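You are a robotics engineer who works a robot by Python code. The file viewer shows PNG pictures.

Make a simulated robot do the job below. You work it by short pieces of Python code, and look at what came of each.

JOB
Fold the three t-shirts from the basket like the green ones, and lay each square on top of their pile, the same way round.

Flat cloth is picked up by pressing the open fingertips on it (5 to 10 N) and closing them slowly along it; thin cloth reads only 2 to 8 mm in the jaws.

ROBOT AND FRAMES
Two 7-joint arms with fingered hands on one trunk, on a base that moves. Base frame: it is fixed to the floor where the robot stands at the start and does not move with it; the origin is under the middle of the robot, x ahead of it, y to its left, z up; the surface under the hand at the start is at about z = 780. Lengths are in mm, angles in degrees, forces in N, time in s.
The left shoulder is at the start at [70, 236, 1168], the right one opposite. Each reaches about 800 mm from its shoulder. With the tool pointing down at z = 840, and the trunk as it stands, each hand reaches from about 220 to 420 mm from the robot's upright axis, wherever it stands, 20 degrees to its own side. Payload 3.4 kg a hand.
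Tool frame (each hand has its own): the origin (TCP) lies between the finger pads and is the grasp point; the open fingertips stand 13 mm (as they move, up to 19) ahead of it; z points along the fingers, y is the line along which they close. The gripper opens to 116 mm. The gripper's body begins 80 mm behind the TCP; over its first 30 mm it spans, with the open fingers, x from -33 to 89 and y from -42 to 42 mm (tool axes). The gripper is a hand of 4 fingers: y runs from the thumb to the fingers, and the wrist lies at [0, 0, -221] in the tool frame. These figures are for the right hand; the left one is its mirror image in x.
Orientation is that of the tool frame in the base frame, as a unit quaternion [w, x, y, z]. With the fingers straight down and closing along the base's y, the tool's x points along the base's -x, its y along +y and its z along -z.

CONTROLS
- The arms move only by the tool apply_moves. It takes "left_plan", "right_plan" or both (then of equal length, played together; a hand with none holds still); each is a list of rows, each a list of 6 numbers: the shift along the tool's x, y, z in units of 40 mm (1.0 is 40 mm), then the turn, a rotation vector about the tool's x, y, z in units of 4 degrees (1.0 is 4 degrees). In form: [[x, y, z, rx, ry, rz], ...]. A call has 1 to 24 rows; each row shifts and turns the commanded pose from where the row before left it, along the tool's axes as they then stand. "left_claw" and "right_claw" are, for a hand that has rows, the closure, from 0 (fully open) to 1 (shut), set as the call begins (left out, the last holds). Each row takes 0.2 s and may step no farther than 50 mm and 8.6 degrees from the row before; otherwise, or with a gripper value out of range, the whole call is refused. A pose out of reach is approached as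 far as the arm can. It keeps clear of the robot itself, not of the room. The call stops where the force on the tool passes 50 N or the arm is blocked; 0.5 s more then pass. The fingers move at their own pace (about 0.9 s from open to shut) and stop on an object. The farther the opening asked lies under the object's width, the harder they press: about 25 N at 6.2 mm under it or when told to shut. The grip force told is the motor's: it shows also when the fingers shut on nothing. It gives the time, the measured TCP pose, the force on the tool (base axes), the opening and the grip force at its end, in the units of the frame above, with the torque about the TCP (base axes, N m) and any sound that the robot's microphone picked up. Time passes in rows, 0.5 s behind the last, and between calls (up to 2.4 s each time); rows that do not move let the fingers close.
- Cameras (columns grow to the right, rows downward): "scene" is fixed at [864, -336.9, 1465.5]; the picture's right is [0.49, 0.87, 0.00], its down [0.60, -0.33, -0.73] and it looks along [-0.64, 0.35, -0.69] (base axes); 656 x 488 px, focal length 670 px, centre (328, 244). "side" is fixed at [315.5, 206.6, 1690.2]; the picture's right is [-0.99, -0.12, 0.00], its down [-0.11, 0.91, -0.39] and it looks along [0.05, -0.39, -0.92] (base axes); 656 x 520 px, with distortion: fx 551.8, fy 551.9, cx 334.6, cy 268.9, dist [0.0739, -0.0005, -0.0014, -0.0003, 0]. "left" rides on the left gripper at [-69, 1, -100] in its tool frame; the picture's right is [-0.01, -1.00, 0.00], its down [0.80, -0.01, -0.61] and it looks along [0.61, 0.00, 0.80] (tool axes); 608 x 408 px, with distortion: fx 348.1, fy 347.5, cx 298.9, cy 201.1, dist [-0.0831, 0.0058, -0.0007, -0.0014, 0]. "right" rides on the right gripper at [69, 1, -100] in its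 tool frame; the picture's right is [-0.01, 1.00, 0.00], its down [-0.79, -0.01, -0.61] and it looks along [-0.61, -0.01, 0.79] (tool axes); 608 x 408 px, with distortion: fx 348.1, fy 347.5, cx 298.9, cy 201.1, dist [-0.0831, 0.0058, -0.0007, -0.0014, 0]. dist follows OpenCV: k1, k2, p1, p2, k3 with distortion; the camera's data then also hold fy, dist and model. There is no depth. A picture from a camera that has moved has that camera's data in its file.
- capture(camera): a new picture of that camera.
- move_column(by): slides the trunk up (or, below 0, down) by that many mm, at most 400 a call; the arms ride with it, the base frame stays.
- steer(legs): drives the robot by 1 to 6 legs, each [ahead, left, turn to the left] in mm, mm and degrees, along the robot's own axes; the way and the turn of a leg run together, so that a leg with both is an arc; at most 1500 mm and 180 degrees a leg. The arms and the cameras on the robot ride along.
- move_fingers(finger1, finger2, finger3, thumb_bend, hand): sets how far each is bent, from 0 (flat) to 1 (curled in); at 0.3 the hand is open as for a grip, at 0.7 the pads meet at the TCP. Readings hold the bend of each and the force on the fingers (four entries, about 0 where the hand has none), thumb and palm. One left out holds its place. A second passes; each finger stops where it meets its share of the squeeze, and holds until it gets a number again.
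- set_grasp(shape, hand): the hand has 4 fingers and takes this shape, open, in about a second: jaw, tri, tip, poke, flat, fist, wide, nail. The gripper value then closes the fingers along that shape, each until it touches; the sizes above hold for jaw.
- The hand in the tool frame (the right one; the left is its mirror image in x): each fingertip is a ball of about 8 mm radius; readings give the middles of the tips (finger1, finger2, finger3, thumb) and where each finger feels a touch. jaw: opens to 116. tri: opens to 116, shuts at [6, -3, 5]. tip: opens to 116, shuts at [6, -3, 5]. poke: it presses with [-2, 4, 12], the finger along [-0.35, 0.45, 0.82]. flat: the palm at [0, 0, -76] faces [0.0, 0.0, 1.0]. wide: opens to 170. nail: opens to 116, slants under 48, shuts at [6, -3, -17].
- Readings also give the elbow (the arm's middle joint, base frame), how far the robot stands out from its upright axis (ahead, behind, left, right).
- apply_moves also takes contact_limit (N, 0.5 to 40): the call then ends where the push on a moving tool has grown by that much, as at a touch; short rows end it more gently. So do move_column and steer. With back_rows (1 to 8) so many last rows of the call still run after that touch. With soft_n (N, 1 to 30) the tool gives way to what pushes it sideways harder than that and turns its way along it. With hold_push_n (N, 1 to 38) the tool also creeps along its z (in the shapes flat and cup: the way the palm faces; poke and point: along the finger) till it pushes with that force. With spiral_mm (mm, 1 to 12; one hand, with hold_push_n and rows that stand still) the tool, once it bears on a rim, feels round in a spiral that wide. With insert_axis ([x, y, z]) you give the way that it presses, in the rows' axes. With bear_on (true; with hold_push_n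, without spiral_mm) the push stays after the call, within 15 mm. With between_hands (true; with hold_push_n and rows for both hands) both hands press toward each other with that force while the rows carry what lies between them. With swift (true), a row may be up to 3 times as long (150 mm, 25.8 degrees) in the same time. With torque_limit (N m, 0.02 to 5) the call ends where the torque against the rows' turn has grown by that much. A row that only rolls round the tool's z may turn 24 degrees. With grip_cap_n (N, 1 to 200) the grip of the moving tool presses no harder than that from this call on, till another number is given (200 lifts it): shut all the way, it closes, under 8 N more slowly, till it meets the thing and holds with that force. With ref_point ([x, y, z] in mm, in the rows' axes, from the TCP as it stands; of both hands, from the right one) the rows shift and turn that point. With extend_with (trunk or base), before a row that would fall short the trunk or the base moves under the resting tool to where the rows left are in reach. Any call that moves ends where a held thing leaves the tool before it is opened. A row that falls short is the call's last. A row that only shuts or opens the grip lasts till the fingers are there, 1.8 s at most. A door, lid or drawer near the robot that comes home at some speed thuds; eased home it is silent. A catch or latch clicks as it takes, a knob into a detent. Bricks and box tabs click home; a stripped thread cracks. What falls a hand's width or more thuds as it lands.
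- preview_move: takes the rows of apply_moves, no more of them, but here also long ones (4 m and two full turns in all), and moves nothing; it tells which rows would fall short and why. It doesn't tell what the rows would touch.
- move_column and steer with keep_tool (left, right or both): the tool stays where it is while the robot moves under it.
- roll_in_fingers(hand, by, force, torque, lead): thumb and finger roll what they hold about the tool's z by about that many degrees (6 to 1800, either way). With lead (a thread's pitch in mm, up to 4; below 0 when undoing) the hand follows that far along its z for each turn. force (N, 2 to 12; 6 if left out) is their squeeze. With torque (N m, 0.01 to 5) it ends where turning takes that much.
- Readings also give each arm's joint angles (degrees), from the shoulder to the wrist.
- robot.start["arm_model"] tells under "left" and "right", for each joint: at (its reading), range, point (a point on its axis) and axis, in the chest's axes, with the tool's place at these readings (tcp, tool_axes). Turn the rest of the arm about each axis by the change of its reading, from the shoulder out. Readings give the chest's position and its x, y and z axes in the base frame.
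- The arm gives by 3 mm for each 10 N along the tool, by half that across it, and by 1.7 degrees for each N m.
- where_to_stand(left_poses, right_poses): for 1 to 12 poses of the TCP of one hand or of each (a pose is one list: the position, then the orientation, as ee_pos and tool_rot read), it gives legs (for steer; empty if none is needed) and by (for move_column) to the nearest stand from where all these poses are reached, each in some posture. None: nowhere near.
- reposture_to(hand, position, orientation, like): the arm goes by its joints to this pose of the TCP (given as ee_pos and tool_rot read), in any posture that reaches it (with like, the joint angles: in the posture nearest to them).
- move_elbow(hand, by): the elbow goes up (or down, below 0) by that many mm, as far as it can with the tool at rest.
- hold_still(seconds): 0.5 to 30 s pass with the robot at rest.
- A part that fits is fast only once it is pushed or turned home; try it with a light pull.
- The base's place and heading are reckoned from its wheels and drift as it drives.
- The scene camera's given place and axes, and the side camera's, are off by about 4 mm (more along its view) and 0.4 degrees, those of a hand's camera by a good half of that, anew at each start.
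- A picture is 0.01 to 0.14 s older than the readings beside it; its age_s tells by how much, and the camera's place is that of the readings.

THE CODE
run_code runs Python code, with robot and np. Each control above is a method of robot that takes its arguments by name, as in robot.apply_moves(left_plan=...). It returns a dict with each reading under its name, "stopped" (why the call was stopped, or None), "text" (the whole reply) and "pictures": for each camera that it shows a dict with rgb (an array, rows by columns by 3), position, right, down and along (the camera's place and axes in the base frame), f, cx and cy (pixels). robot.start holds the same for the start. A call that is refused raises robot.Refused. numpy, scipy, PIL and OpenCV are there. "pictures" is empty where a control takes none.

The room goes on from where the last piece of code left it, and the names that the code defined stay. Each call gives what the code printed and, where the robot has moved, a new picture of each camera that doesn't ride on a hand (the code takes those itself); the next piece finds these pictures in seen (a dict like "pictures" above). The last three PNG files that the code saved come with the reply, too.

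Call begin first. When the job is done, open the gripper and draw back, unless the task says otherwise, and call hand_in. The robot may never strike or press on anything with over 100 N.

Request:
begin()

```text
The code runs in /workdir/runs/start0.
t: 0.0
left_ee_pos: [546.0, 85.5, 1075.3]
left_tool_rot: [-0.001, 0.0, 1.0, 0.0]
left_contact_force: [-0.1, -0.7, -0.4]
left_torque: [0.01, 0.02, 0.02]
left_grip_width: 115.9
left_finger_force: 0.0
left_shape: jaw
left_bend: [0.3, 0.3, 0.3, 0.3]
left_finger forces: [0.1, 0.0, 0.0, 0.0, 0.0, 0.1]
left_fingertips: [[-19.8, 66.9, 5.1], [18.7, 65.4, 4.4], [19.0, -66.0, 5.3], [-19.1, -66.1, 5.2]]
left_joint angles: [95.2, 17.0, -73.0, 67.3, -92.6, 108.9, -39.4]
left_elbow: [340.3, 290.6, 1202.7]
right_ee_pos: [381.5, -282.5, 1148.3]
right_tool_rot: [0.001, 0.001, 1.0, 0.001]
right_contact_force: [-0.3, -0.2, -0.3]
right_torque: [0.02, -0.02, 0.01]
right_grip_width: 116.0
right_finger_force: 0.1
right_shape: jaw
right_bend: [0.3, 0.3, 0.3, 0.3]
right_finger forces: [0.1, 0.1, 0.1, 0.0, 0.0, 0.0]
right_fingertips: [[19.4, 66.2, 4.8], [-19.3, 65.8, 5.8], [-18.6, -65.4, 5.3], [18.8, -66.3, 4.9]]
right_joint angles: [-4.2, 132.7, 24.5, 112.0, -44.3, 87.9, 122.5]
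right_elbow: [108.8, -429.7, 1361.3]
trunk travel left (down, up): [-675.0, 265.0]
robot x, y, heading: [0.2, -2.1, 0.1]
stands out: [641.0, 263.0, 363.0, 508.0]
chest position: [3.3, -0.9, 1168.7]
chest axes: [[1.0, 0.0, -0.0027], [0.0, 1.0, 0.0008], [0.0027, -0.0008, 1.0]]
at 0 s; pictures: scene, side
```

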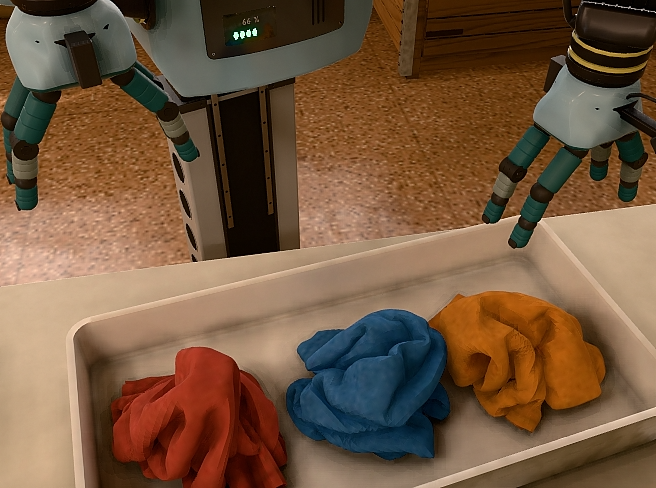

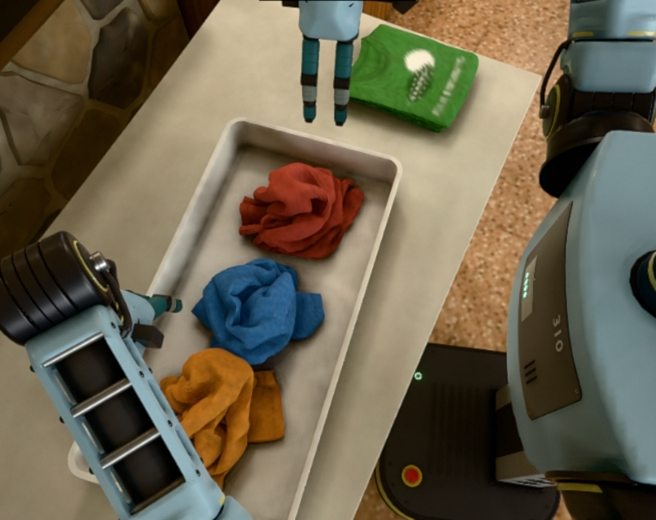

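```python
import json, os
from PIL import Image
print(os.getcwd())
s=robot.start
for k,v in s.items():
    if k not in ('pictures','text'): print(k, v)
for k,p in s['pictures'].items():
    print(k,{a:b for a,b in p.items() if a!='rgb'})
for c in ['left','right']:
    r=robot.capture(camera=c)
    p=r['pictures'][c]
    print(c,{a:b for a,b in p.items() if a!='rgb'})
    Image.fromarray(p['rgb']).save(f'{c}.png')
```

```text
/workdir/runs/start0
stopped None
t 0.0
left_ee_pos [546.0, 85.5, 1075.3]
left_tool_rot [-0.001, 0.0, 1.0, 0.0]
left_contact_force [-0.1, -0.7, -0.4]
left_torque [0.01, 0.02, 0.02]
left_grip_width 115.9
left_finger_force 0.0
left_shape jaw
left_bend [0.3, 0.3, 0.3, 0.3]
left_finger forces [0.1, 0.0, 0.0, 0.0, 0.0, 0.1]
left_fingertips [[-19.8, 66.9, 5.1], [18.7, 65.4, 4.4], [19.0, -66.0, 5.3], [-19.1, -66.1, 5.2]]
left_joint angles [95.2, 17.0, -73.0, 67.3, -92.6, 108.9, -39.4]
left_elbow [340.3, 290.6, 1202.7]
right_ee_pos [381.5, -282.5, 1148.3]
right_tool_rot [0.001, 0.001, 1.0, 0.001]
right_contact_force [-0.3, -0.2, -0.3]
right_torque [0.02, -0.02, 0.01]
right_grip_width 116.0
right_finger_force 0.1
right_shape jaw
right_bend [0.3, 0.3, 0.3, 0.3]
right_finger forces [0.1, 0.1, 0.1, 0.0, 0.0, 0.0]
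right_fingertips [[19.4, 66.2, 4.8], [-19.3, 65.8, 5.8], [-18.6, -65.4, 5.3], [18.8, -66.3, 4.9]]
right_joint angles [-4.2, 132.7, 24.5, 112.0, -44.3, 87.9, 122.5]
right_elbow [108.8, -429.7, 1361.3]
trunk travel left (down, up) [-675.0, 265.0]
robot x, y, heading [0.2, -2.1, 0.1]
stands out [641.0, 263.0, 363.0, 508.0]
chest position [3.3, -0.9, 1168.7]
chest axes [[1.0, 0.0, -0.0027], [0.0, 1.0, 0.0008], [0.0027, -0.0008, 1.0]]
arm_model {'left': {'at': [95.22, 17.02, -73.03, 67.28, -92.62, 108.92, -39.44], 'range': [[-66.0, 170.0], [-23.0, 147.0], [-147.0, 147.0], [2.0, 144.0], [-164.0, 164.0], [-115.0, 115.0], [-172.0, 172.0]], 'point': [[66.9, 170.1, 0.1], [66.9, 237.0, 0.1], [145.0, 261.0, 7.4], [334.5, 290.8, 33.6], [415.1, 237.8, 64.2], [538.8, 87.1, 131.8], [539.1, 87.0, 76.8]], 'axis': [[0.0, -1.0, 0.0008], [-0.0936, 0.0008, 0.9956], [-0.952, -0.2927, -0.0893], [0.1745, -0.2798, -0.9441], [-0.5996, 0.7303, -0.3273], [0.7723, 0.6353, 0.0028], [-0.0042, 0.0007, 1.0]], 'slides': [False, False, False, False, False, False, False], 'tcp': [539.8, 86.9, -89.6], 'tool_axes': [[-1.0, 0.0, -0.0042], [0.0, 1.0, -0.0007], [0.0042, -0.0007, -1.0]]}, 'right': {'at': [-4.19, 132.73, 24.49, 112.04, -44.27, 87.91, 122.55], 'range': [[-66.0, 170.0], [-23.0, 147.0], [-147.0, 147.0], [2.0, 144.0], [-164.0, 164.0], [-115.0, 115.0], [-172.0, 172.0]], 'point': [[66.9, -168.3, 0.4], [66.9, -235.2, 0.5], [70.8, -295.4, 56.0], [106.6, -427.9, 192.6], [199.8, -392.2, 210.1], [373.8, -281.6, 203.4], [374.1, -281.6, 148.4]], 'axis': [[0.0, -1.0, 0.0008], [-0.9975, 0.0001, 0.0704], [0.0478, -0.734, 0.6774], [-0.3665, 0.618, 0.6955], [0.8434, 0.5363, -0.0322], [-0.5367, 0.8438, -0.003], [0.0052, -0.0002, -1.0]], 'slides': [False, False, False, False, False, False, False], 'tcp': [375.0, -281.6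, -18.0], 'tool_axes': [[-1.0, 0.0016, -0.0052], [0.0016, 1.0, -0.0002], [0.0052, -0.0002, -1.0]]}}
scene {'position': array([ 864. , -336.9, 1465.5]), 'right': array([0.4859, 0.874 , 0.    ]), 'down': array([ 0.6004, -0.3338, -0.7267]), 'along': array([-0.6351,  0.3531, -0.6869]), 'f': 670.4, 'cx': 328.0, 'cy': 244.0, 'age_s': 0.115}
right {'position': array([ 311.6, -283.1, 1247.2]), 'right': array([0.0107, 0.9999, 0.002 ]), 'down': array([ 0.7941, -0.0098,  0.6076]), 'along': array([ 0.6076, -0.005 , -0.7942]), 'f': 348.1, 'cx': 298.9, 'cy': 201.1, 'fy': 347.5, 'dist': array([-0.0831,  0.0058, -0.0007, -0.0014,  0.    ]), 'model': 'radial', 'age_s': 0.033}
left {'position': array([ 615.1,   85.8, 1175.9]), 'right': array([ 0.0092, -1.    ,  0.    ]), 'down': array([-0.7937, -0.0072,  0.6082]), 'along': array([-0.6082, -0.0056, -0.7937]), 'f': 348.1, 'cx': 298.9, 'cy': 201.1, 'fy': 347.5, 'dist': array([-0.0831,  0.0058, -0.0007, -0.0014,  0.    ]), 'model': 'radial', 'age_s': 0.024}
side {'position': array([ 315.5,  206.6, 1690.2]), 'right': array([-0.9923, -0.1238,  0.    ]), 'down': array([-0.1141,  0.9142, -0.3888]), 'along': array([ 0.0482, -0.3858, -0.9213]), 'f': 551.8, 'cx': 334.6, 'cy': 268.9, 'fy': 551.9, 'dist': array([ 0.0739, -0.0005, -0.0014, -0.0003,  0.    ]), 'model': 'radial', 'age_s': 0.074}
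left {'position': array([ 615.1,   85.8, 1175.9]), 'right': array([ 0.0092, -1.    ,  0.    ]), 'down': array([-0.7937, -0.0072,  0.6082]), 'along': array([-0.6082, -0.0056, -0.7937]), 'f': 348.1, 'cx': 298.9, 'cy': 201.1, 'fy': 347.5, 'dist': array([-0.0831,  0.0058, -0.0007, -0.0014,  0.    ]), 'model': 'radial', 'age_s': 0.024}
right {'position': array([ 311.6, -283.1, 1247.2]), 'right': array([0.0107, 0.9999, 0.002 ]), 'down': array([ 0.7941, -0.0098,  0.6076]), 'along': array([ 0.6076, -0.005 , -0.7942]), 'f': 348.1, 'cx': 298.9, 'cy': 201.1, 'fy': 347.5, 'dist': array([-0.0831,  0.0058, -0.0007, -0.0014,  0.    ]), 'model': 'radial', 'age_s': 0.033}
at 0 s; pictures: left.png, right.png
```

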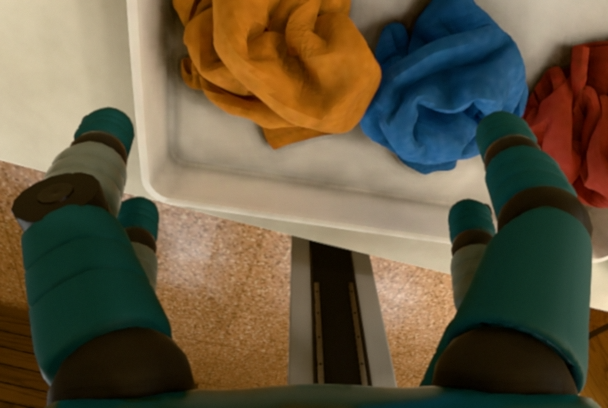

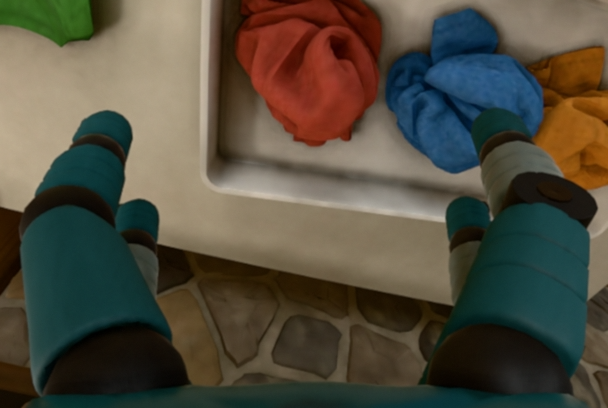

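```python
helper = r'''
import numpy as np, cv2, json
from PIL import Image, ImageDraw
from scipy.spatial.transform import Rotation as Rot
def camK(p):
    K=np.array([[p['f'],0,p['cx']],[0,p.get('fy',p['f']),p['cy']],[0,0,1.]])
    d=np.array(p.get('dist',np.zeros(5)),float)
    R=np.array([p['right'],p['down'],p['along']],float)
    return K,d,R,np.array(p['position'],float)
def proj(p,P):
    K,d,R,c=camK(p)
    P=np.asarray(P,float); sh=P.shape[:-1]
    Q=(P.reshape(-1,3)-c)@R.T
    z=Q[:,2]; zz=np.where(z>1,z,1)
    x=Q[:,0]/zz; y=Q[:,1]/zz
    r2=x*x+y*y
    k=1+d[0]*r2+d[1]*r2**2+d[4]*r2**3
    xd=x*k+2*d[2]*x*y+d[3]*(r2+2*x*x); yd=y*k+d[2]*(r2+2*y*y)+2*d[3]*x*y
    u=K[0,0]*xd+K[0,2]; v=K[1,1]*yd+K[1,2]
    bad=(z<=1)|(r2>2.2)
    u[bad]=-1e4; v[bad]=-1e4
    return np.stack([u,v],-1).reshape(sh+(2,))
def ray(p,uv):
    K,d,R,c=camK(p)
    n=cv2.undistortPointsIter(np.array(uv,float).reshape(-1,1,2),K,d,None,None,(3,50,1e-9)).reshape(-1,2)
    v=np.c_[n,np.ones(len(n))]@R
    return c,v/np.linalg.norm(v,axis=1,keepdims=True)
def unp(p,uv,z=780):
    c,v=ray(p,uv)
    P=c+v*((z-c[2])/v[:,2])[:,None]
    return P[0] if np.ndim(uv)==1 else P
def tri(obs):
    A=np.zeros((3,3));b=np.zeros(3);L=[]
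    for p,uv in obs:
        c,v=ray(p,uv);v=v[0];M=np.eye(3)-np.outer(v,v);A+=M;b+=M@c;L.append((M,c))
    X=np.linalg.solve(A,b)
    return X,[round(float(np.linalg.norm(M@(X-c))),1) for M,c in L]
def ortho(p,xr,yr,z=780,s=1.0,grid=100,T=None):
    # picture up = +x, left = +y ; T maps frame->base
    H=int((xr[1]-xr[0])*s);W=int((yr[1]-yr[0])*s)
    X=xr[1]-np.arange(H)/s;Y=yr[1]-np.arange(W)/s
    P=np.stack([np.repeat(X[:,None],W,1),np.repeat(Y[None],H,0),np.full((H,W),z)],-1).astype(float)
    if T is not None: P=T(P)
    uv=proj(p,P).astype(np.float32)
    im=cv2.remap(p['rgb'],uv[...,0],uv[...,1],cv2.INTER_CUBIC)
    if grid: im=drawgrid(im,xr,yr,s,grid)
    return im
def drawgrid(im,xr,yr,s,grid):
    im=im.copy();o=im.copy();H,W=im.shape[:2]
    xs=np.arange(np.ceil(xr[0]/grid)*grid,xr[1]+1,grid);ys=np.arange(np.ceil(yr[0]/grid)*grid,yr[1]+1,grid)
    for x in xs:
        r=int(round((xr[1]-x)*s));cv2.line(o,(0,r),(W,r),(255,255,255),1)
    for y in ys:
        c=int(round((yr[1]-y)*s));cv2.line(o,(c,0),(c,H),(255,255,255),1)
    im=cv2.addWeighted(im,0.7,o,0.3,0)
    for x in xs:
        r=int(round((xr[1]-x)*s));cv2.putText(im,str(int(x)),(2,r-2),0,0.4,(0,255,255),1)
    for y in ys:
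        c=int(round((yr[1]-y)*s));cv2.putText(im,str(int(y)),(c+2,12),0,0.4,(0,255,255),1)
    return im
def save(n,im): Image.fromarray(np.ascontiguousarray(im)).save(n if n.endswith('.png') else n+'.png')
def zoom(im,x0,y0,x1,y1,k=3):
    return cv2.resize(im[y0:y1,x0:x1],None,fx=k,fy=k,interpolation=cv2.INTER_CUBIC)
def q2R(q): return Rot.from_quat([q[1],q[2],q[3],q[0]]).as_matrix()
def R2q(R):
    q=Rot.from_matrix(R).as_quat(); return [float(q[3]),float(q[0]),float(q[1]),float(q[2])]
'''
open('helper.py','w').write(helper)
exec(helper)
np.set_printoptions(precision=1,suppress=True)
P0=robot.start['pictures']
save('o1',ortho(P0['side'],(-100,1000),(-900,500),s=0.75))
save('o2',ortho(P0['scene'],(-100,1000),(-900,700),s=0.7))
save('z',zoom(P0['side']['rgb'],330,0,520,150,5))
```

```text
at 0 s; pictures: o1.png, o2.png, z.png
```

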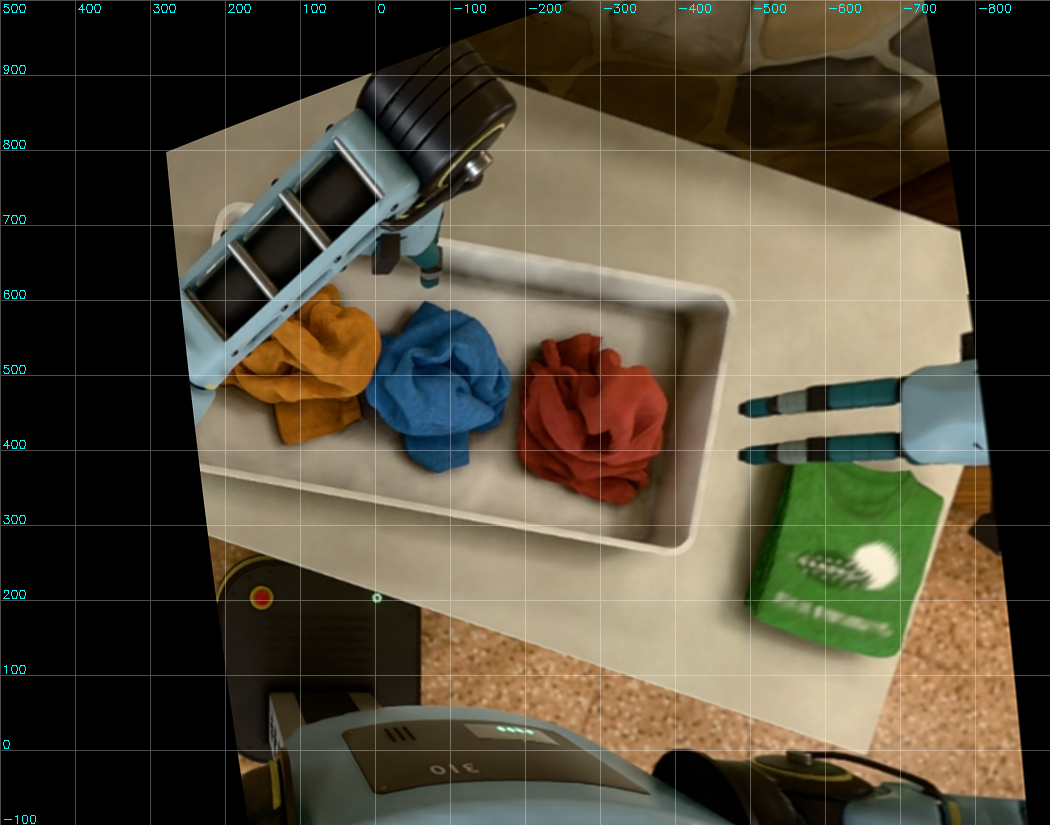

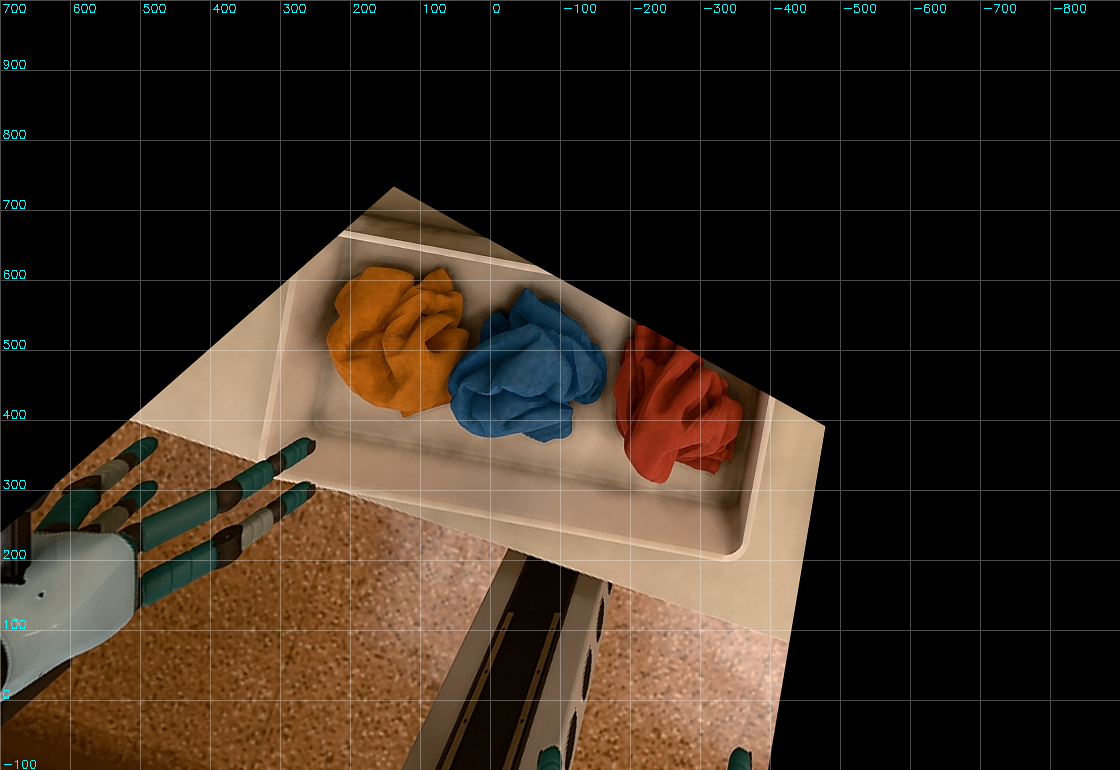

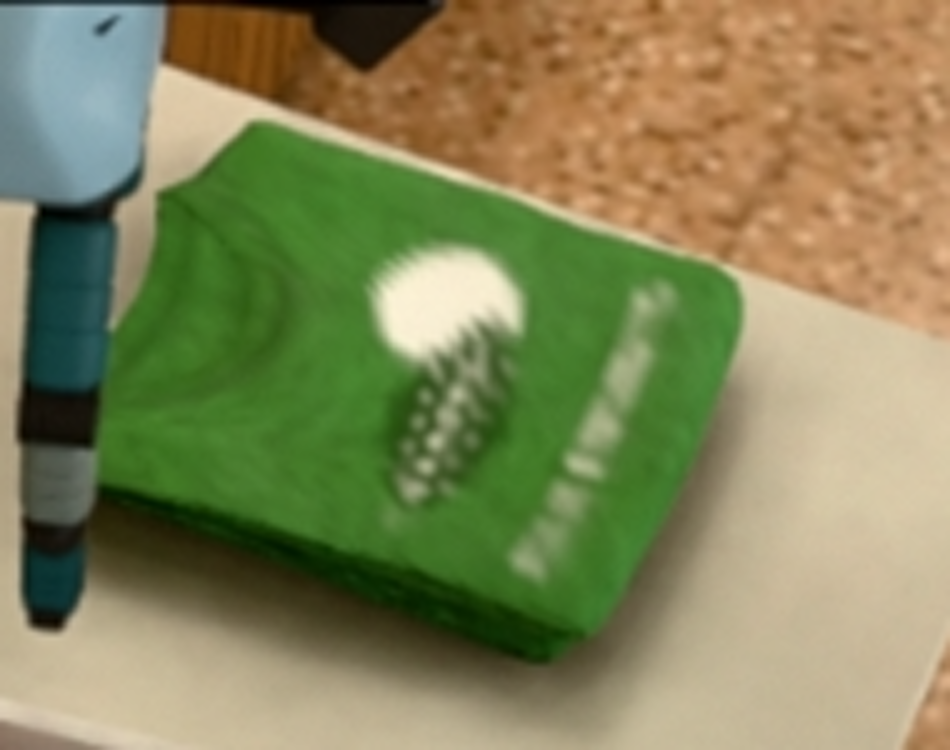

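```python
mv = r'''
from scipy.spatial.transform import Slerp
S=globals().get('S',dict(robot.start))
def upd(r):
    global S
    S.update({k:v for k,v in r.items() if k not in('pictures',)})
    return r
def pos(h): return np.array(S[h+'_ee_pos'],float)
def rot(h): return q2R(S[h+'_tool_rot'])
def Rz(a): return Rot.from_euler('z',a,degrees=True).as_matrix()
def Ry(a): return Rot.from_euler('y',a,degrees=True).as_matrix()
def Rx(a): return Rot.from_euler('x',a,degrees=True).as_matrix()
RD=np.diag([-1.,1,-1])
def st(hs=('left','right')):
    for h in hs:
        R=rot(h)
        print(h,'p',pos(h),'z',np.round(R[:,2],2).tolist(),'y',np.round(R[:,1],2).tolist(),'F',S[h+'_contact_force'],'w',S[h+'_grip_width'],'gf',S[h+'_finger_force'],'J',S[h+'_joint angles'])
    print('t',S['t'],'base',S['robot x, y, heading'],'chest',S['chest position'],'stopped',S['stopped'])
def rows_from(p,R,poses):
    rows=[]
    for q,Q in poses:
        d=R.T@(np.asarray(q,float)-p)/40; w=np.degrees(Rot.from_matrix(R.T@Q).as_rotvec())/4
        rows.append([float(a) for a in list(d)+list(w)]); p=np.asarray(q,float);R=Q
    return rows
def interp(p,R,q,Q,n):
    sl=Slerp([0,1],Rot.from_matrix([R,Q]))
    return [(p+(np.asarray(q,float)-p)*(i/n),sl(i/n).as_matrix()) for i in range(1,n+1)]
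def nsteps(p,R,q,Q,step=40,ang=8):
    return int(max(1,np.ceil(np.linalg.norm(np.asarray(q,float)-p)/step-1e-6),np.ceil(np.degrees(Rot.from_matrix(R.T@Q).magnitude())/ang-1e-6)))
def cap(c):
    r=robot.capture(camera=c); return r['pictures'][c]
'''
open('mv.py','w').write(mv); exec(mv)
# preview: left hand turned so that its camera looks to the left (+y)
for yaw in (-90,-130,-170):
  for tilt in (0,20):
    Q=Rz(yaw)@RD@Ry(tilt)
    p,R=pos('left'),rot('left')
    q=np.array([480,330,1150.])
    rows=rows_from(p,R,interp(p,R,q,Q,nsteps(p,R,q,Q)))
    r=robot.preview_move(left_plan=rows)
    print(yaw,tilt,Q@np.array([.61,0,.79]),r['text'][:400])
print(r.keys())
```

```text
-90 0 [-0.   0.6 -0.8] every row is in reach
left fingertips at the last pose, as now bent (base frame): [[544.0, 312.0, 1146.0], [544.0, 350.0, 1146.0], [412.0, 350.0, 1146.0], [412.0, 312.0, 1146.0]]
-90 20 [-0.   0.8 -0.5] every row is in reach
left fingertips at the last pose, as now bent (base frame): [[544.0, 314.0, 1140.0], [544.0, 350.0, 1153.0], [412.0, 350.0, 1153.0], [412.0, 314.0, 1140.0]]
-130 0 [ 0.4  0.5 -0.8] left hand would fall short: row 16, 17 (row 16: joint 6, 7 at its end (1 is at the shoulder); short by 11.0 mm and 5.0 degrees; another posture of the arm reaches the last pose; with extend_with the robot looks for a place from which the rows are in reach)
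left fingertips at the last pose, as now bent (base frame): [[516.0, 274.0, 1146.0], [541.0, 303.0, 1146.0], [440.0, 388.0, 1146.0], [415.0, 35
-130 20 [ 0.5  0.6 -0.5] left hand would fall short: row 17 (row 17: joint 7 at its end (1 is at the shoulder); short by 15.0 mm and 7.0 degrees; another posture of the arm reaches the last pose; with extend_with the robot looks for a place from which the rows are in reach)
left fingertips at the last pose, as now bent (base frame): [[518.0, 276.0, 1140.0], [541.0, 303.0, 1153.0], [440.0, 388.0, 1153.0], [417.0, 361.0, 11
-170 0 [ 0.6  0.1 -0.8] left hand would fall short: row 17, 18, 19, 20, 21, 22 (row 17: joint 6, 7 at its end (1 is at the shoulder); short by 12.0 mm and 7.0 degrees; another posture of the arm reaches the last pose; with extend_with the robot looks for a place from which the rows are in reach)
left fingertips at the last pose, as now bent (base frame): [[471.0, 262.0, 1146.0], [508.0, 269.0, 1146.0], [485.0, 399.0, 114
-170 20 [ 0.8  0.1 -0.5] left hand would fall short: row 17, 18, 19, 20, 21, 22 (row 17: joint 7 at its end (1 is at the shoulder); short by 4.0 mm and 2.0 degrees; another posture of the arm reaches the last pose; with extend_with the robot looks for a place from which the rows are in reach)
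left fingertips at the last pose, as now bent (base frame): [[473.0, 263.0, 1140.0], [509.0, 269.0, 1153.0], [485.0, 399.0, 1153.0]
dict_keys(['stopped', 'text', 'left hand would fall short', 'left fingertips at the last pose, as now bent (base frame)', 'pictures'])
at 0 s; pictures: scene, side
```

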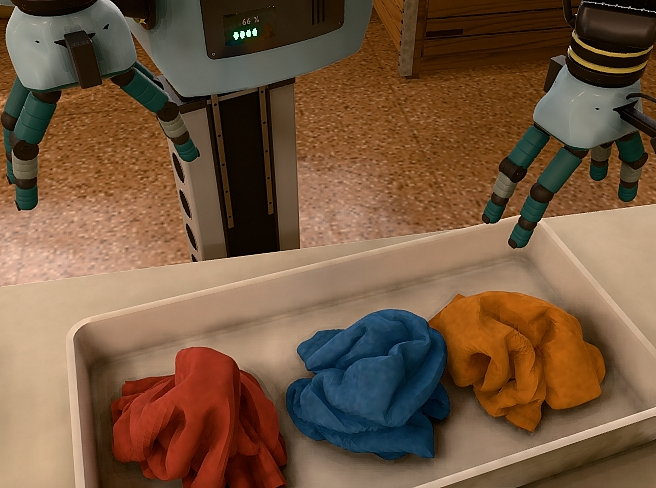

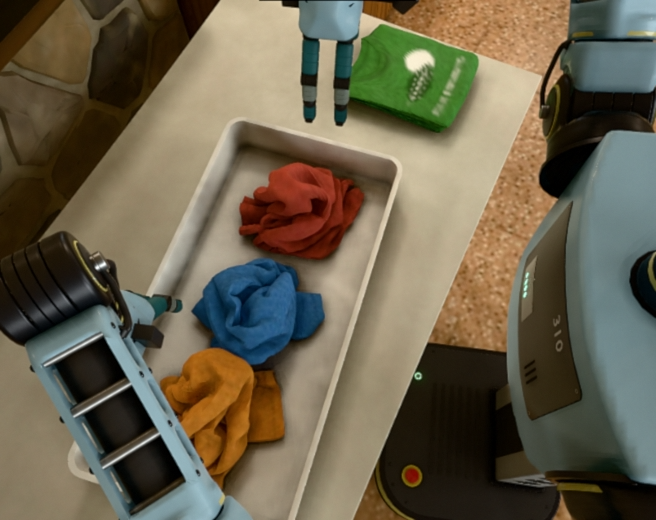

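```python
mv2 = r'''
CMD=globals().get('CMD',{})
def cur(h):
    return pos(h),rot(h)
def plan(L=None,R=None,step=40,ang=8):
    # L,R: list of (pos,Rot) waypoints (equal length if both)
    W={h:w for h,w in (('left',L),('right',R)) if w is not None}
    for h in W:
        if isinstance(W[h],tuple): W[h]=[W[h]]
    n=len(next(iter(W.values())))
    c={h:cur(h) for h in W}; out={h:[] for h in W}
    for i in range(n):
        tg={h:(c[h][0] if W[h][i][0] is None else np.asarray(W[h][i][0],float), c[h][1] if W[h][i][1] is None else W[h][i][1]) for h in W}
        k=max(nsteps(*c[h],*tg[h],step,ang) for h in W)
        for h in W:
            out[h]+=interp(*c[h],*tg[h],k); c[h]=tg[h]
    return out
def play(out,check=True,claw=None,quiet=False,**kw):
    n=len(next(iter(out.values())))
    rows={h:rows_from(*cur(h),out[h]) for h in out}
    r=None
    for i in range(0,n,24):
        a={h+'_plan':rows[h][i:i+24] for h in out}
        if check:
            pv=robot.preview_move(**a)
            if 'fall short' in pv['text']:
                print('PREVIEW:',[l for l in pv['text'].split('\n') if 'fall short' in l]); raise RuntimeError('would fall short')
        if claw is not None and i==0:
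            for h in out:
                cv=claw.get(h) if isinstance(claw,dict) else claw
                if cv is not None: a[h+'_claw']=cv
        r=upd(robot.apply_moves(**a,**kw))
        if r['stopped']:
            if not quiet: print('STOPPED',r['stopped'])
            break
    else:
        if not quiet and 'hold_push_n' not in kw:
            for h in out:
                e=np.linalg.norm(pos(h)-out[h][-1][0])
                if e>6: print('off',h,round(e,1))
    return r
def go(L=None,R=None,step=40,ang=8,**kw):
    return play(plan(L,R,step,ang),**kw)
def go1(h,w,**kw):
    return go(**{('L' if h=='left' else 'R'):w},**kw)
'''
open('mv2.py','w').write(mv2); exec(mv2)
r=go(L=([480,330,1200],Rz(-90)@RD@Ry(15)))
print(r['text']); print(r['pictures'].keys())
p=cap('left'); save('l',p['rgb'][::-1,::-1])
save('o',ortho(p,(0,1600),(0,2000),s=0.5))
```

```text
t: 3.2
left_ee_pos: [481.0, 330.9, 1197.9]
left_tool_rot: [-0.091, 0.701, 0.701, 0.093]
left_contact_force: [-0.3, -0.5, 0.3]
left_torque: [0.01, 0.02, -0.01]
left_grip_width: 115.9
left_finger_force: 0.1
left_shape: jaw
left_bend: [0.3, 0.3, 0.3, 0.3]
left_finger forces: [0.1, 0.0, 0.1, 0.0, 0.0, 0.1]
left_fingertips: [[-19.8, 66.9, 5.1], [18.7, 65.4, 4.4], [19.0, -66.0, 5.3], [-19.1, -66.1, 5.2]]
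left_joint angles: [139.1, 44.2, -117.0, 80.8, -72.2, 112.1, -152.1]
left_elbow: [216.7, 407.7, 1323.7]
right_ee_pos: [381.0, -283.7, 1147.5]
right_tool_rot: [0.0, 0.001, 1.0, 0.001]
right_contact_force: [-0.1, 0.0, 0.7]
right_torque: [0.02, -0.01, 0.03]
right_grip_width: 116.0
right_finger_force: 0.0
right_shape: jaw
right_bend: [0.3, 0.3, 0.3, 0.3]
right_finger forces: [0.0, 0.0, 0.0, 0.1, 0.0, 0.0]
right_fingertips: [[19.4, 66.2, 4.8], [-19.3, 65.8, 5.8], [-18.6, -65.4, 5.3], [18.8, -66.3, 4.9]]
right_joint angles: [-4.4, 132.8, 24.5, 111.9, -44.2, 87.9, 122.5]
right_elbow: [109.7, -428.0, 1361.8]
left joints allow a turn about the tool's z of: [20.0, -330.0]
trunk travel left (down, up): [-675.0, 265.0]
robot x, y, heading: [0.2, -2.1, 0.1]
stands out: [558.0, 263.0, 482.0, 507.0]
chest position: [3.2, 0.2, 1168.1]
chest axes: [[1.0, 0.0, -0.0024], [0.0, 1.0, 0.0002], [0.0024, -0.0002, 1.0]]
dict_keys([])
at 3 s; pictures: scene, side, l.png, o.png
```

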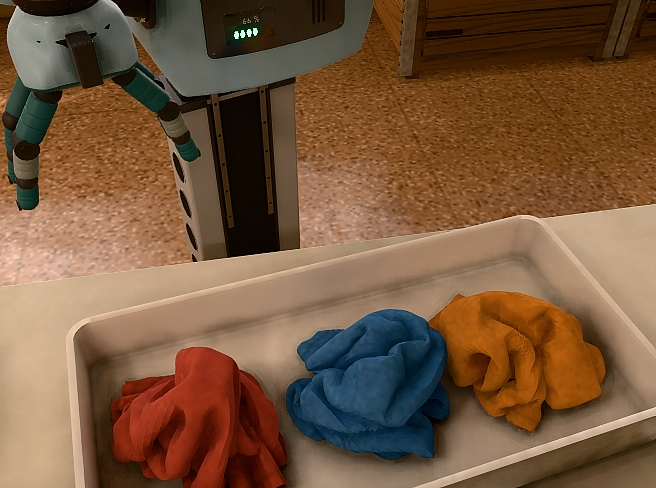

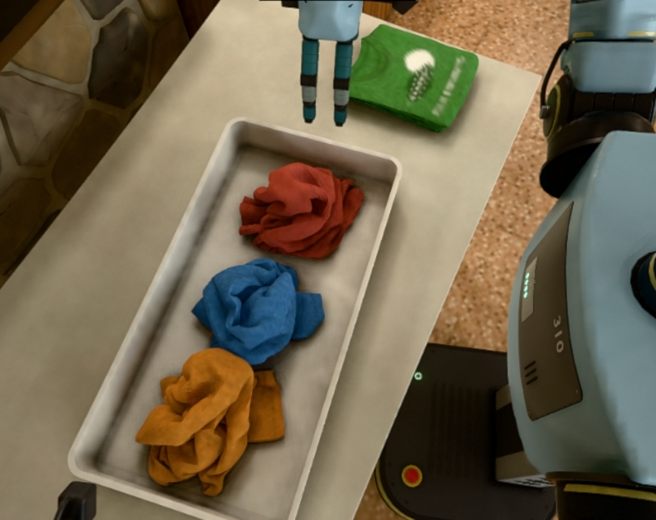

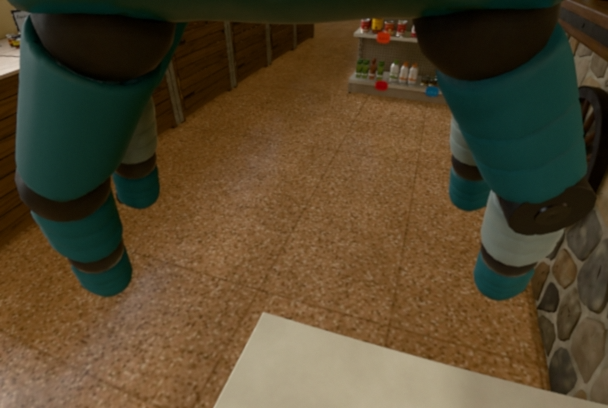

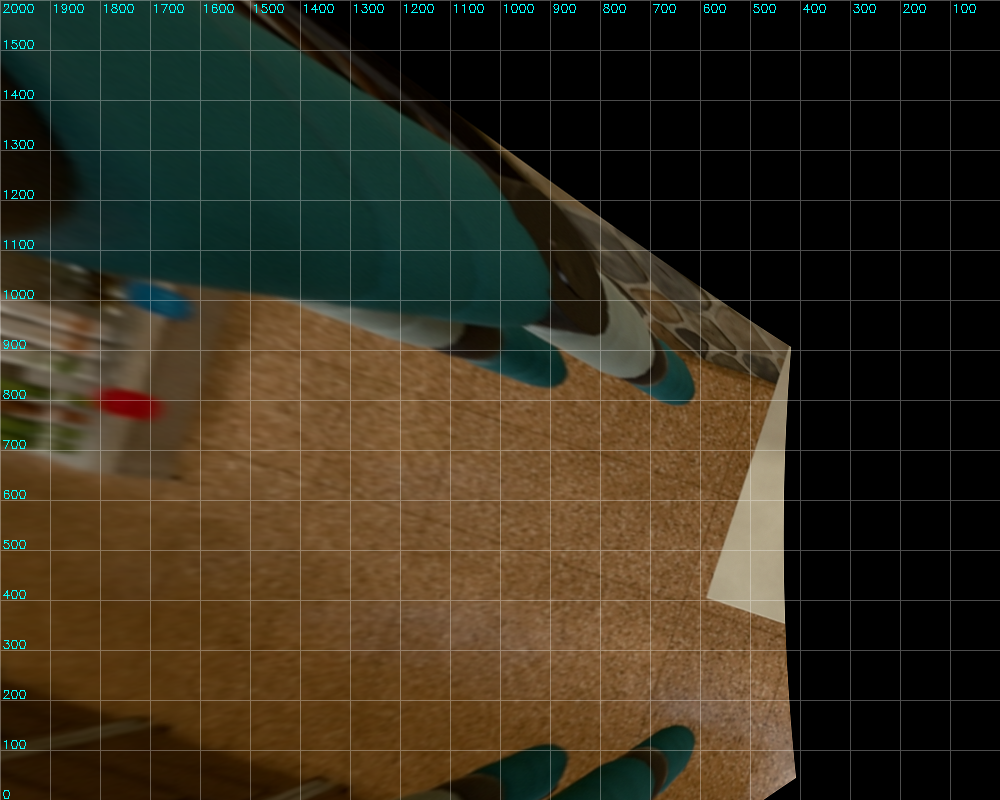

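```python
r=go(L=([480,330,1250],Rz(-90)@RD@Ry(-30)))
pl=cap('left'); save('l',pl['rgb'][::-1,::-1])
print(pl['along'])
p,R=cur('right')
for yaw in (-18,-60,-108):
  for tilt in (0,20,35):
    Q=Rz(yaw)@RD@Ry(tilt)
    q=np.array([260,-540,1100.])
    rows=rows_from(p,R,interp(p,R,q,Q,nsteps(p,R,q,Q)))
    r=robot.preview_move(right_plan=rows)
    print(yaw,tilt,Q@np.array([-.61,0,.79]),r['text'].split('\n')[0][:300])
```

```text
[-0.   0.1 -1. ]
-18 0 [ 0.6 -0.2 -0.8] every row is in reach
-18 20 [ 0.3 -0.1 -1. ] every row is in reach
-18 35 [ 0. -0. -1.] every row is in reach
-60 0 [ 0.3 -0.5 -0.8] every row is in reach
-60 20 [ 0.2 -0.3 -1. ] every row is in reach
-60 35 [ 0. -0. -1.] every row is in reach
-108 0 [-0.2 -0.6 -0.8] right hand would fall short: row 14 (row 14: joint 2, 7 at its end (1 is at the shoulder); short by 7.0 mm and 3.0 degrees; another posture of the arm reaches the last pose; with extend_with the robot looks for a place from which the rows are in reach)
-108 20 [-0.1 -0.3 -1. ] every row is in reach
-108 35 [-0. -0. -1.] every row is in reach
at 5 s; pictures: scene, side, l.png
```

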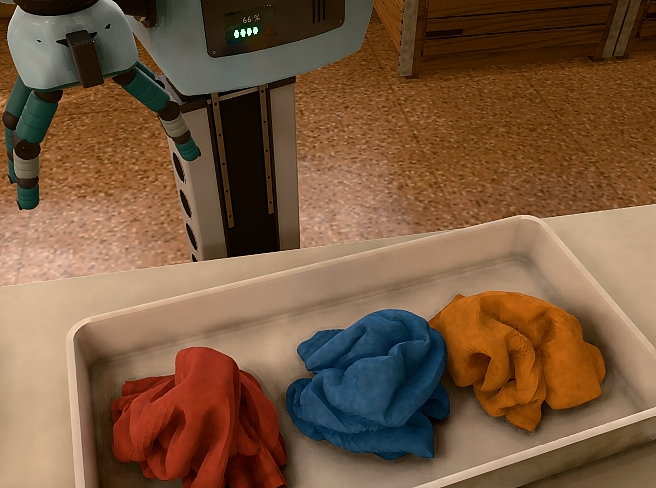

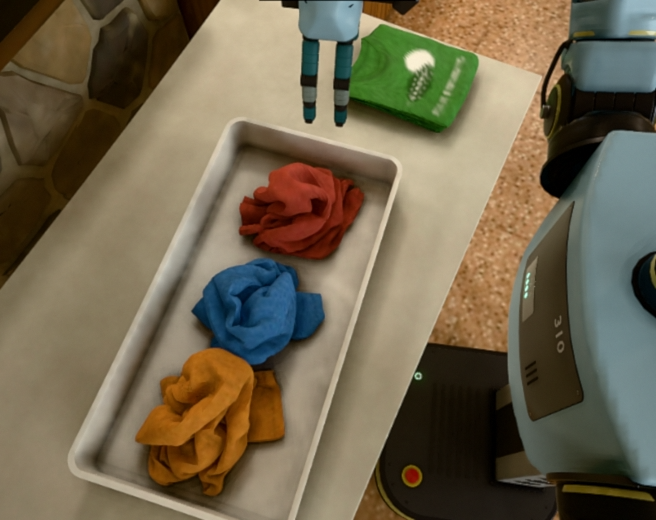

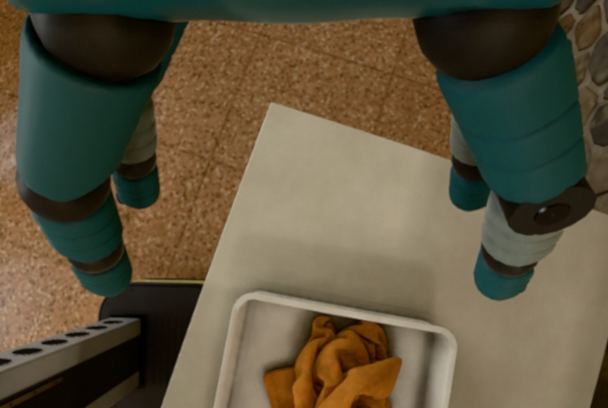

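```python
r=go(R=([230,-555,1080],Rz(-18)@RD@Ry(30)))
pr=cap('right'); save('r',zoom(pr['rgb'][::-1,::-1],0,0,608,408,2))
st()
TH=-18.0
def T2B(P):
    P=np.asarray(P,float); return P@Rz(TH).T
def B2T(P):
    P=np.asarray(P,float); return P@Rz(TH)
o1=ortho(cap('side'),(100,1000),(-750,800),s=0.7,T=T2B)
o2=ortho(pl,(100,1000),(-750,800),s=0.7,T=T2B)
o3=ortho(pr,(100,1000),(-750,800),s=0.7,T=T2B)
save('o1',np.vstack([o1,o2]));save('o3',o3)
```

```text
left p [ 478.2  331.  1251.8] z [-0.0, -0.5, -0.87] y [1.0, -0.0, -0.0] F [0.9, -0.3, 0.0] w 115.9 gf 0.0 J [133.2, 52.6, -106.2, 58.3, -45.2, 112.7, -160.4]
right p [ 227.  -556.5 1078.2] z [-0.47, 0.15, -0.87] y [0.31, 0.95, -0.0] F [-0.2, -0.1, -0.2] w 116.0 gf 0.0 J [11.7, 129.1, -34.0, 89.2, -52.2, 105.4, 85.9]
t 8.1 base [0.2, -2.1, 0.1] chest [2.7, -0.8, 1167.4] stopped None
at 8 s; pictures: scene, side, r.png, o1.png, o3.png
```

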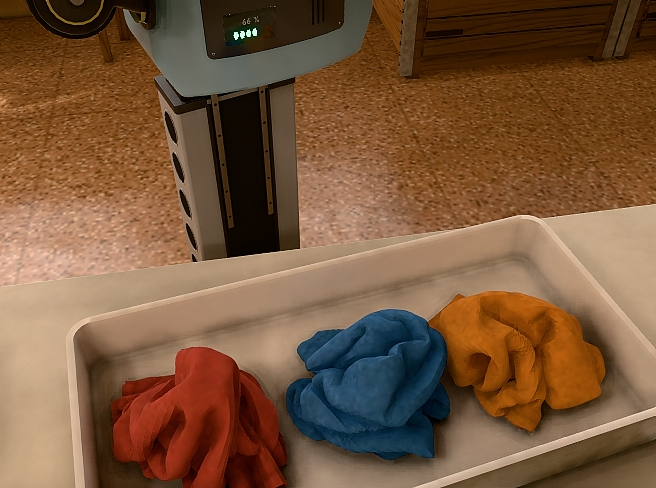

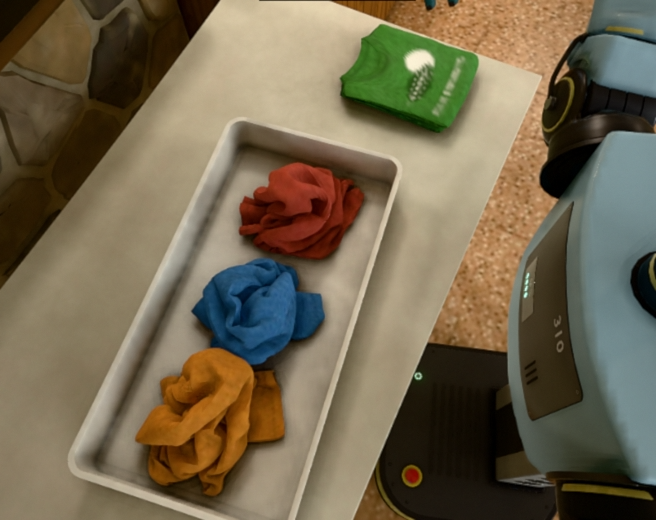

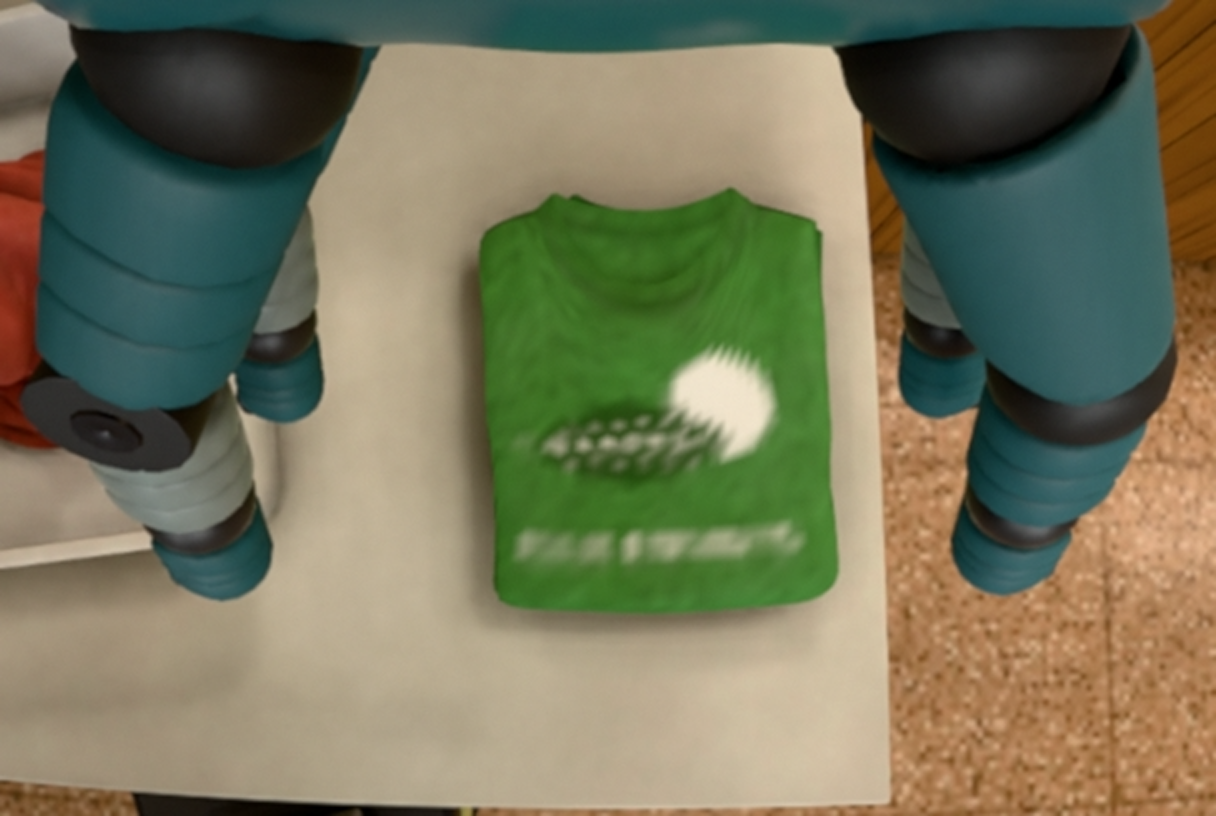

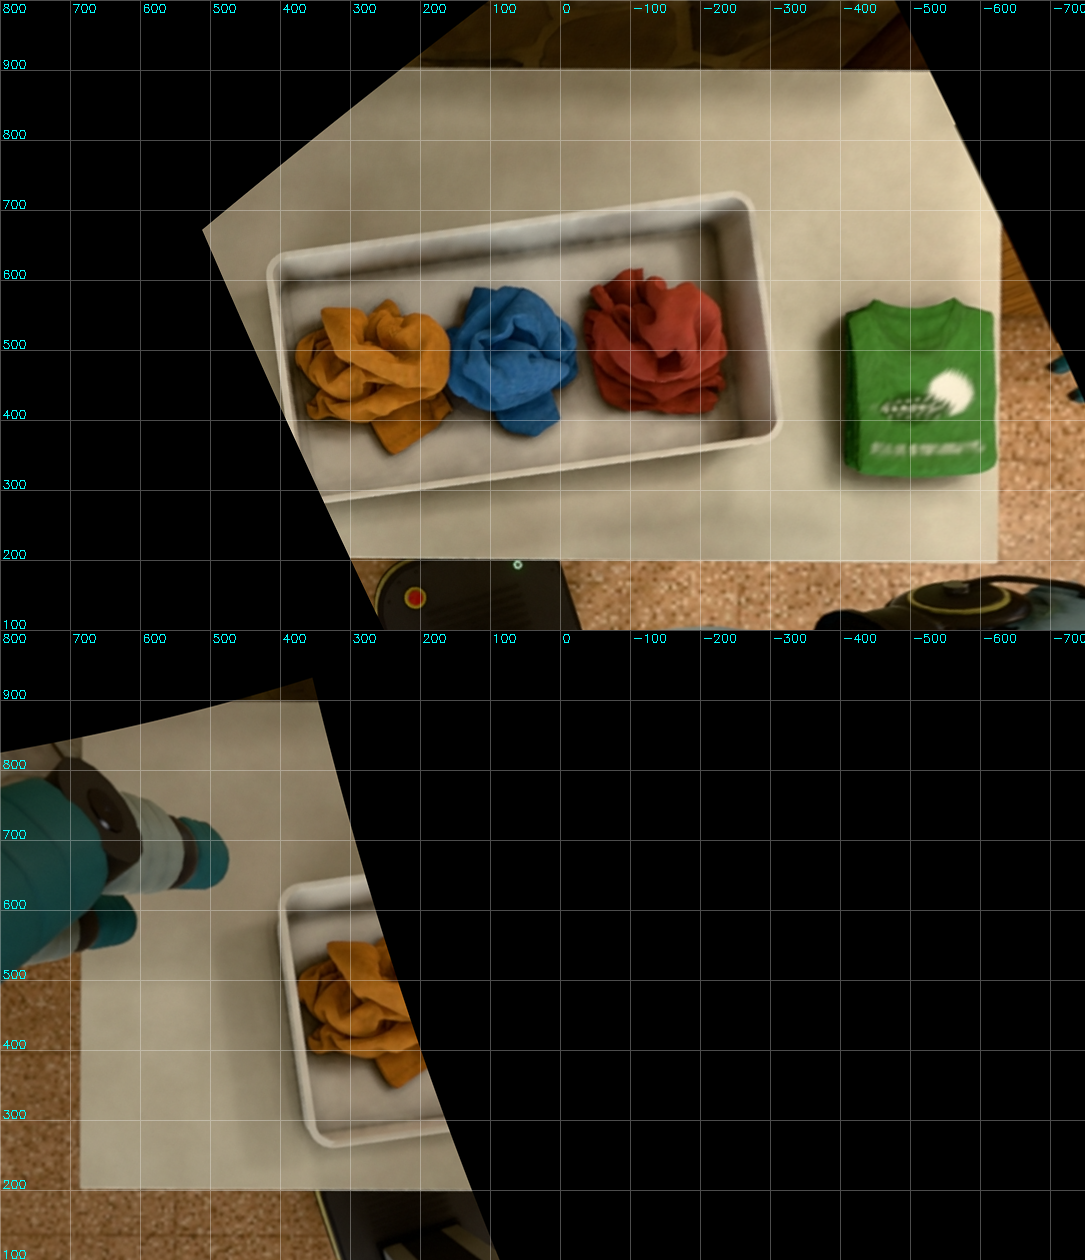

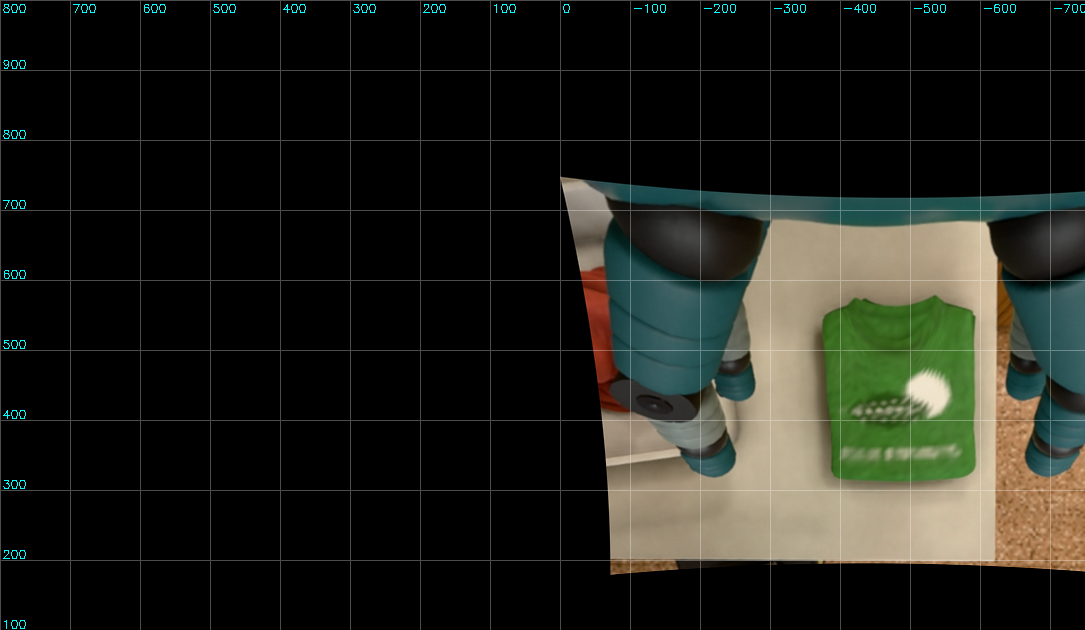

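```python
kin = r'''
from scipy.optimize import least_squares
AM=robot.start['arm_model']
def _rod(a,t):
    K=np.array([[0,-a[2],a[1]],[a[2],0,-a[0]],[-a[1],a[0],0]]);return np.eye(3)+np.sin(t)*K+(1-np.cos(t))*K@K
_A={h:dict(at=np.array(AM[h]['at']),pt=np.array(AM[h]['point']),ax=np.array(AM[h]['axis'])/np.linalg.norm(AM[h]['axis'],axis=1,keepdims=True),tcp=np.array(AM[h]['tcp']),R=Rot.from_matrix(np.array(AM[h]['tool_axes']).T).as_matrix(),rg=np.array(AM[h]['range'])) for h in ('left','right')}
def fk(h,q,full=False):
    A=_A[h];R=np.eye(3);t=np.zeros(3);pts=[];axs=[]
    for i in range(7):
        pts.append(R@A['pt'][i]+t);axs.append(R@A['ax'][i])
        Ri=_rod(A['ax'][i],np.radians(q[i]-A['at'][i]))
        t=t+R@(A['pt'][i]-Ri@A['pt'][i]);R=R@Ri
    if full: return R@A['tcp']+t,R@A['R'],np.array(pts),np.array(axs)
    return R@A['tcp']+t,R@A['R']
def chest():
    return np.array(S['chest position']),np.array(S['chest axes']).T
def ik(h,p,R,q0,c=None,iters=80,mid=0.0):
    cp,cR=c if c is not None else chest()
    pc=cR.T@(np.asarray(p,float)-cp);Rc=cR.T@R
    rg=_A[h]['rg'];lo=rg[:,0]+3;hi=rg[:,1]-3
    q=np.clip(np.array(q0,float),lo,hi)
    for it in range(iters):
        x,Q,pts,axs=fk(h,q,True)
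        e=np.r_[(pc-x)/300,Rot.from_matrix(Rc@Q.T).as_rotvec()]
        if np.linalg.norm(e)<1e-3 and (mid==0 or it>40): break
        J=np.vstack([np.cross(axs,x-pts).T/300,axs.T])
        act=np.ones(7)
        for _ in range(3):
            Ja=J*act
            Ji=Ja.T@np.linalg.inv(Ja@Ja.T+2e-3*np.eye(6))
            d=Ji@e
            if mid and it<40:
                u=(q-(lo+hi)/2)/((hi-lo)/2)
                d=d+(np.eye(7)-Ji@Ja)@(-mid*u**5*act)
            d=np.degrees(d)
            bl=((q<=lo+1e-6)&(d<0))|((q>=hi-1e-6)&(d>0))
            if not (bl&(act>0)).any(): break
            act[bl]=0
        m=np.abs(d).max()
        if m>20:d*=20/m
        q=np.clip(q+d,lo,hi)
    x,Q,pts,axs=fk(h,q,True)
    err=np.linalg.norm(pc-x)+5*np.degrees(Rot.from_matrix(Rc@Q.T).magnitude())
    return q,err,cR@pts[3]+cp
def ikall(h,p,R,c=None,n=20,seed=0):
    rs=np.random.RandomState(seed);rg=_A[h]['rg'];out=[]
    for i in range(n):
        q,e,el=ik(h,p,R,rs.uniform(rg[:,0]*.8,rg[:,1]*.8),c,mid=0.3)
        if e<3:
            mg=np.minimum(q-rg[:,0],rg[:,1]-q).min()
            if all(np.abs(q-o[1]).max()>25 for o in out): out.append((mg,q,el))
    return sorted(out,key=lambda o:-o[0])
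'''
open('kin.py','w').write(kin); exec(kin)
for h in ('left','right'):
    x,Q=fk(h,S[h+'_joint angles']);cp,cR=chest()
    print(h,cR@x+cp,pos(h),np.degrees(Rot.from_matrix((cR@Q).T@rot(h)).magnitude()))
    pts=_A[h]['pt'];print(np.linalg.norm(pts[3]-pts[1]),np.linalg.norm(pts[5]-pts[3]))
ps=cap('side');pc=cap('scene')
save('a',zoom(ps['rgb'],40,90,440,520,2.5));save('b',zoom(pc['rgb'],0,180,656,488,2))
```

```text
left [ 475.1  330.9 1252.5] [ 478.2  331.  1251.8] 0.2013491625136844
275.0026363509994 304.75468823301145
right [ 224.3 -556.7 1079.8] [ 227.  -556.5 1078.2] 0.17347673146085482
274.9759807692301 304.82153795294715
at 8 s; pictures: a.png, b.png
```

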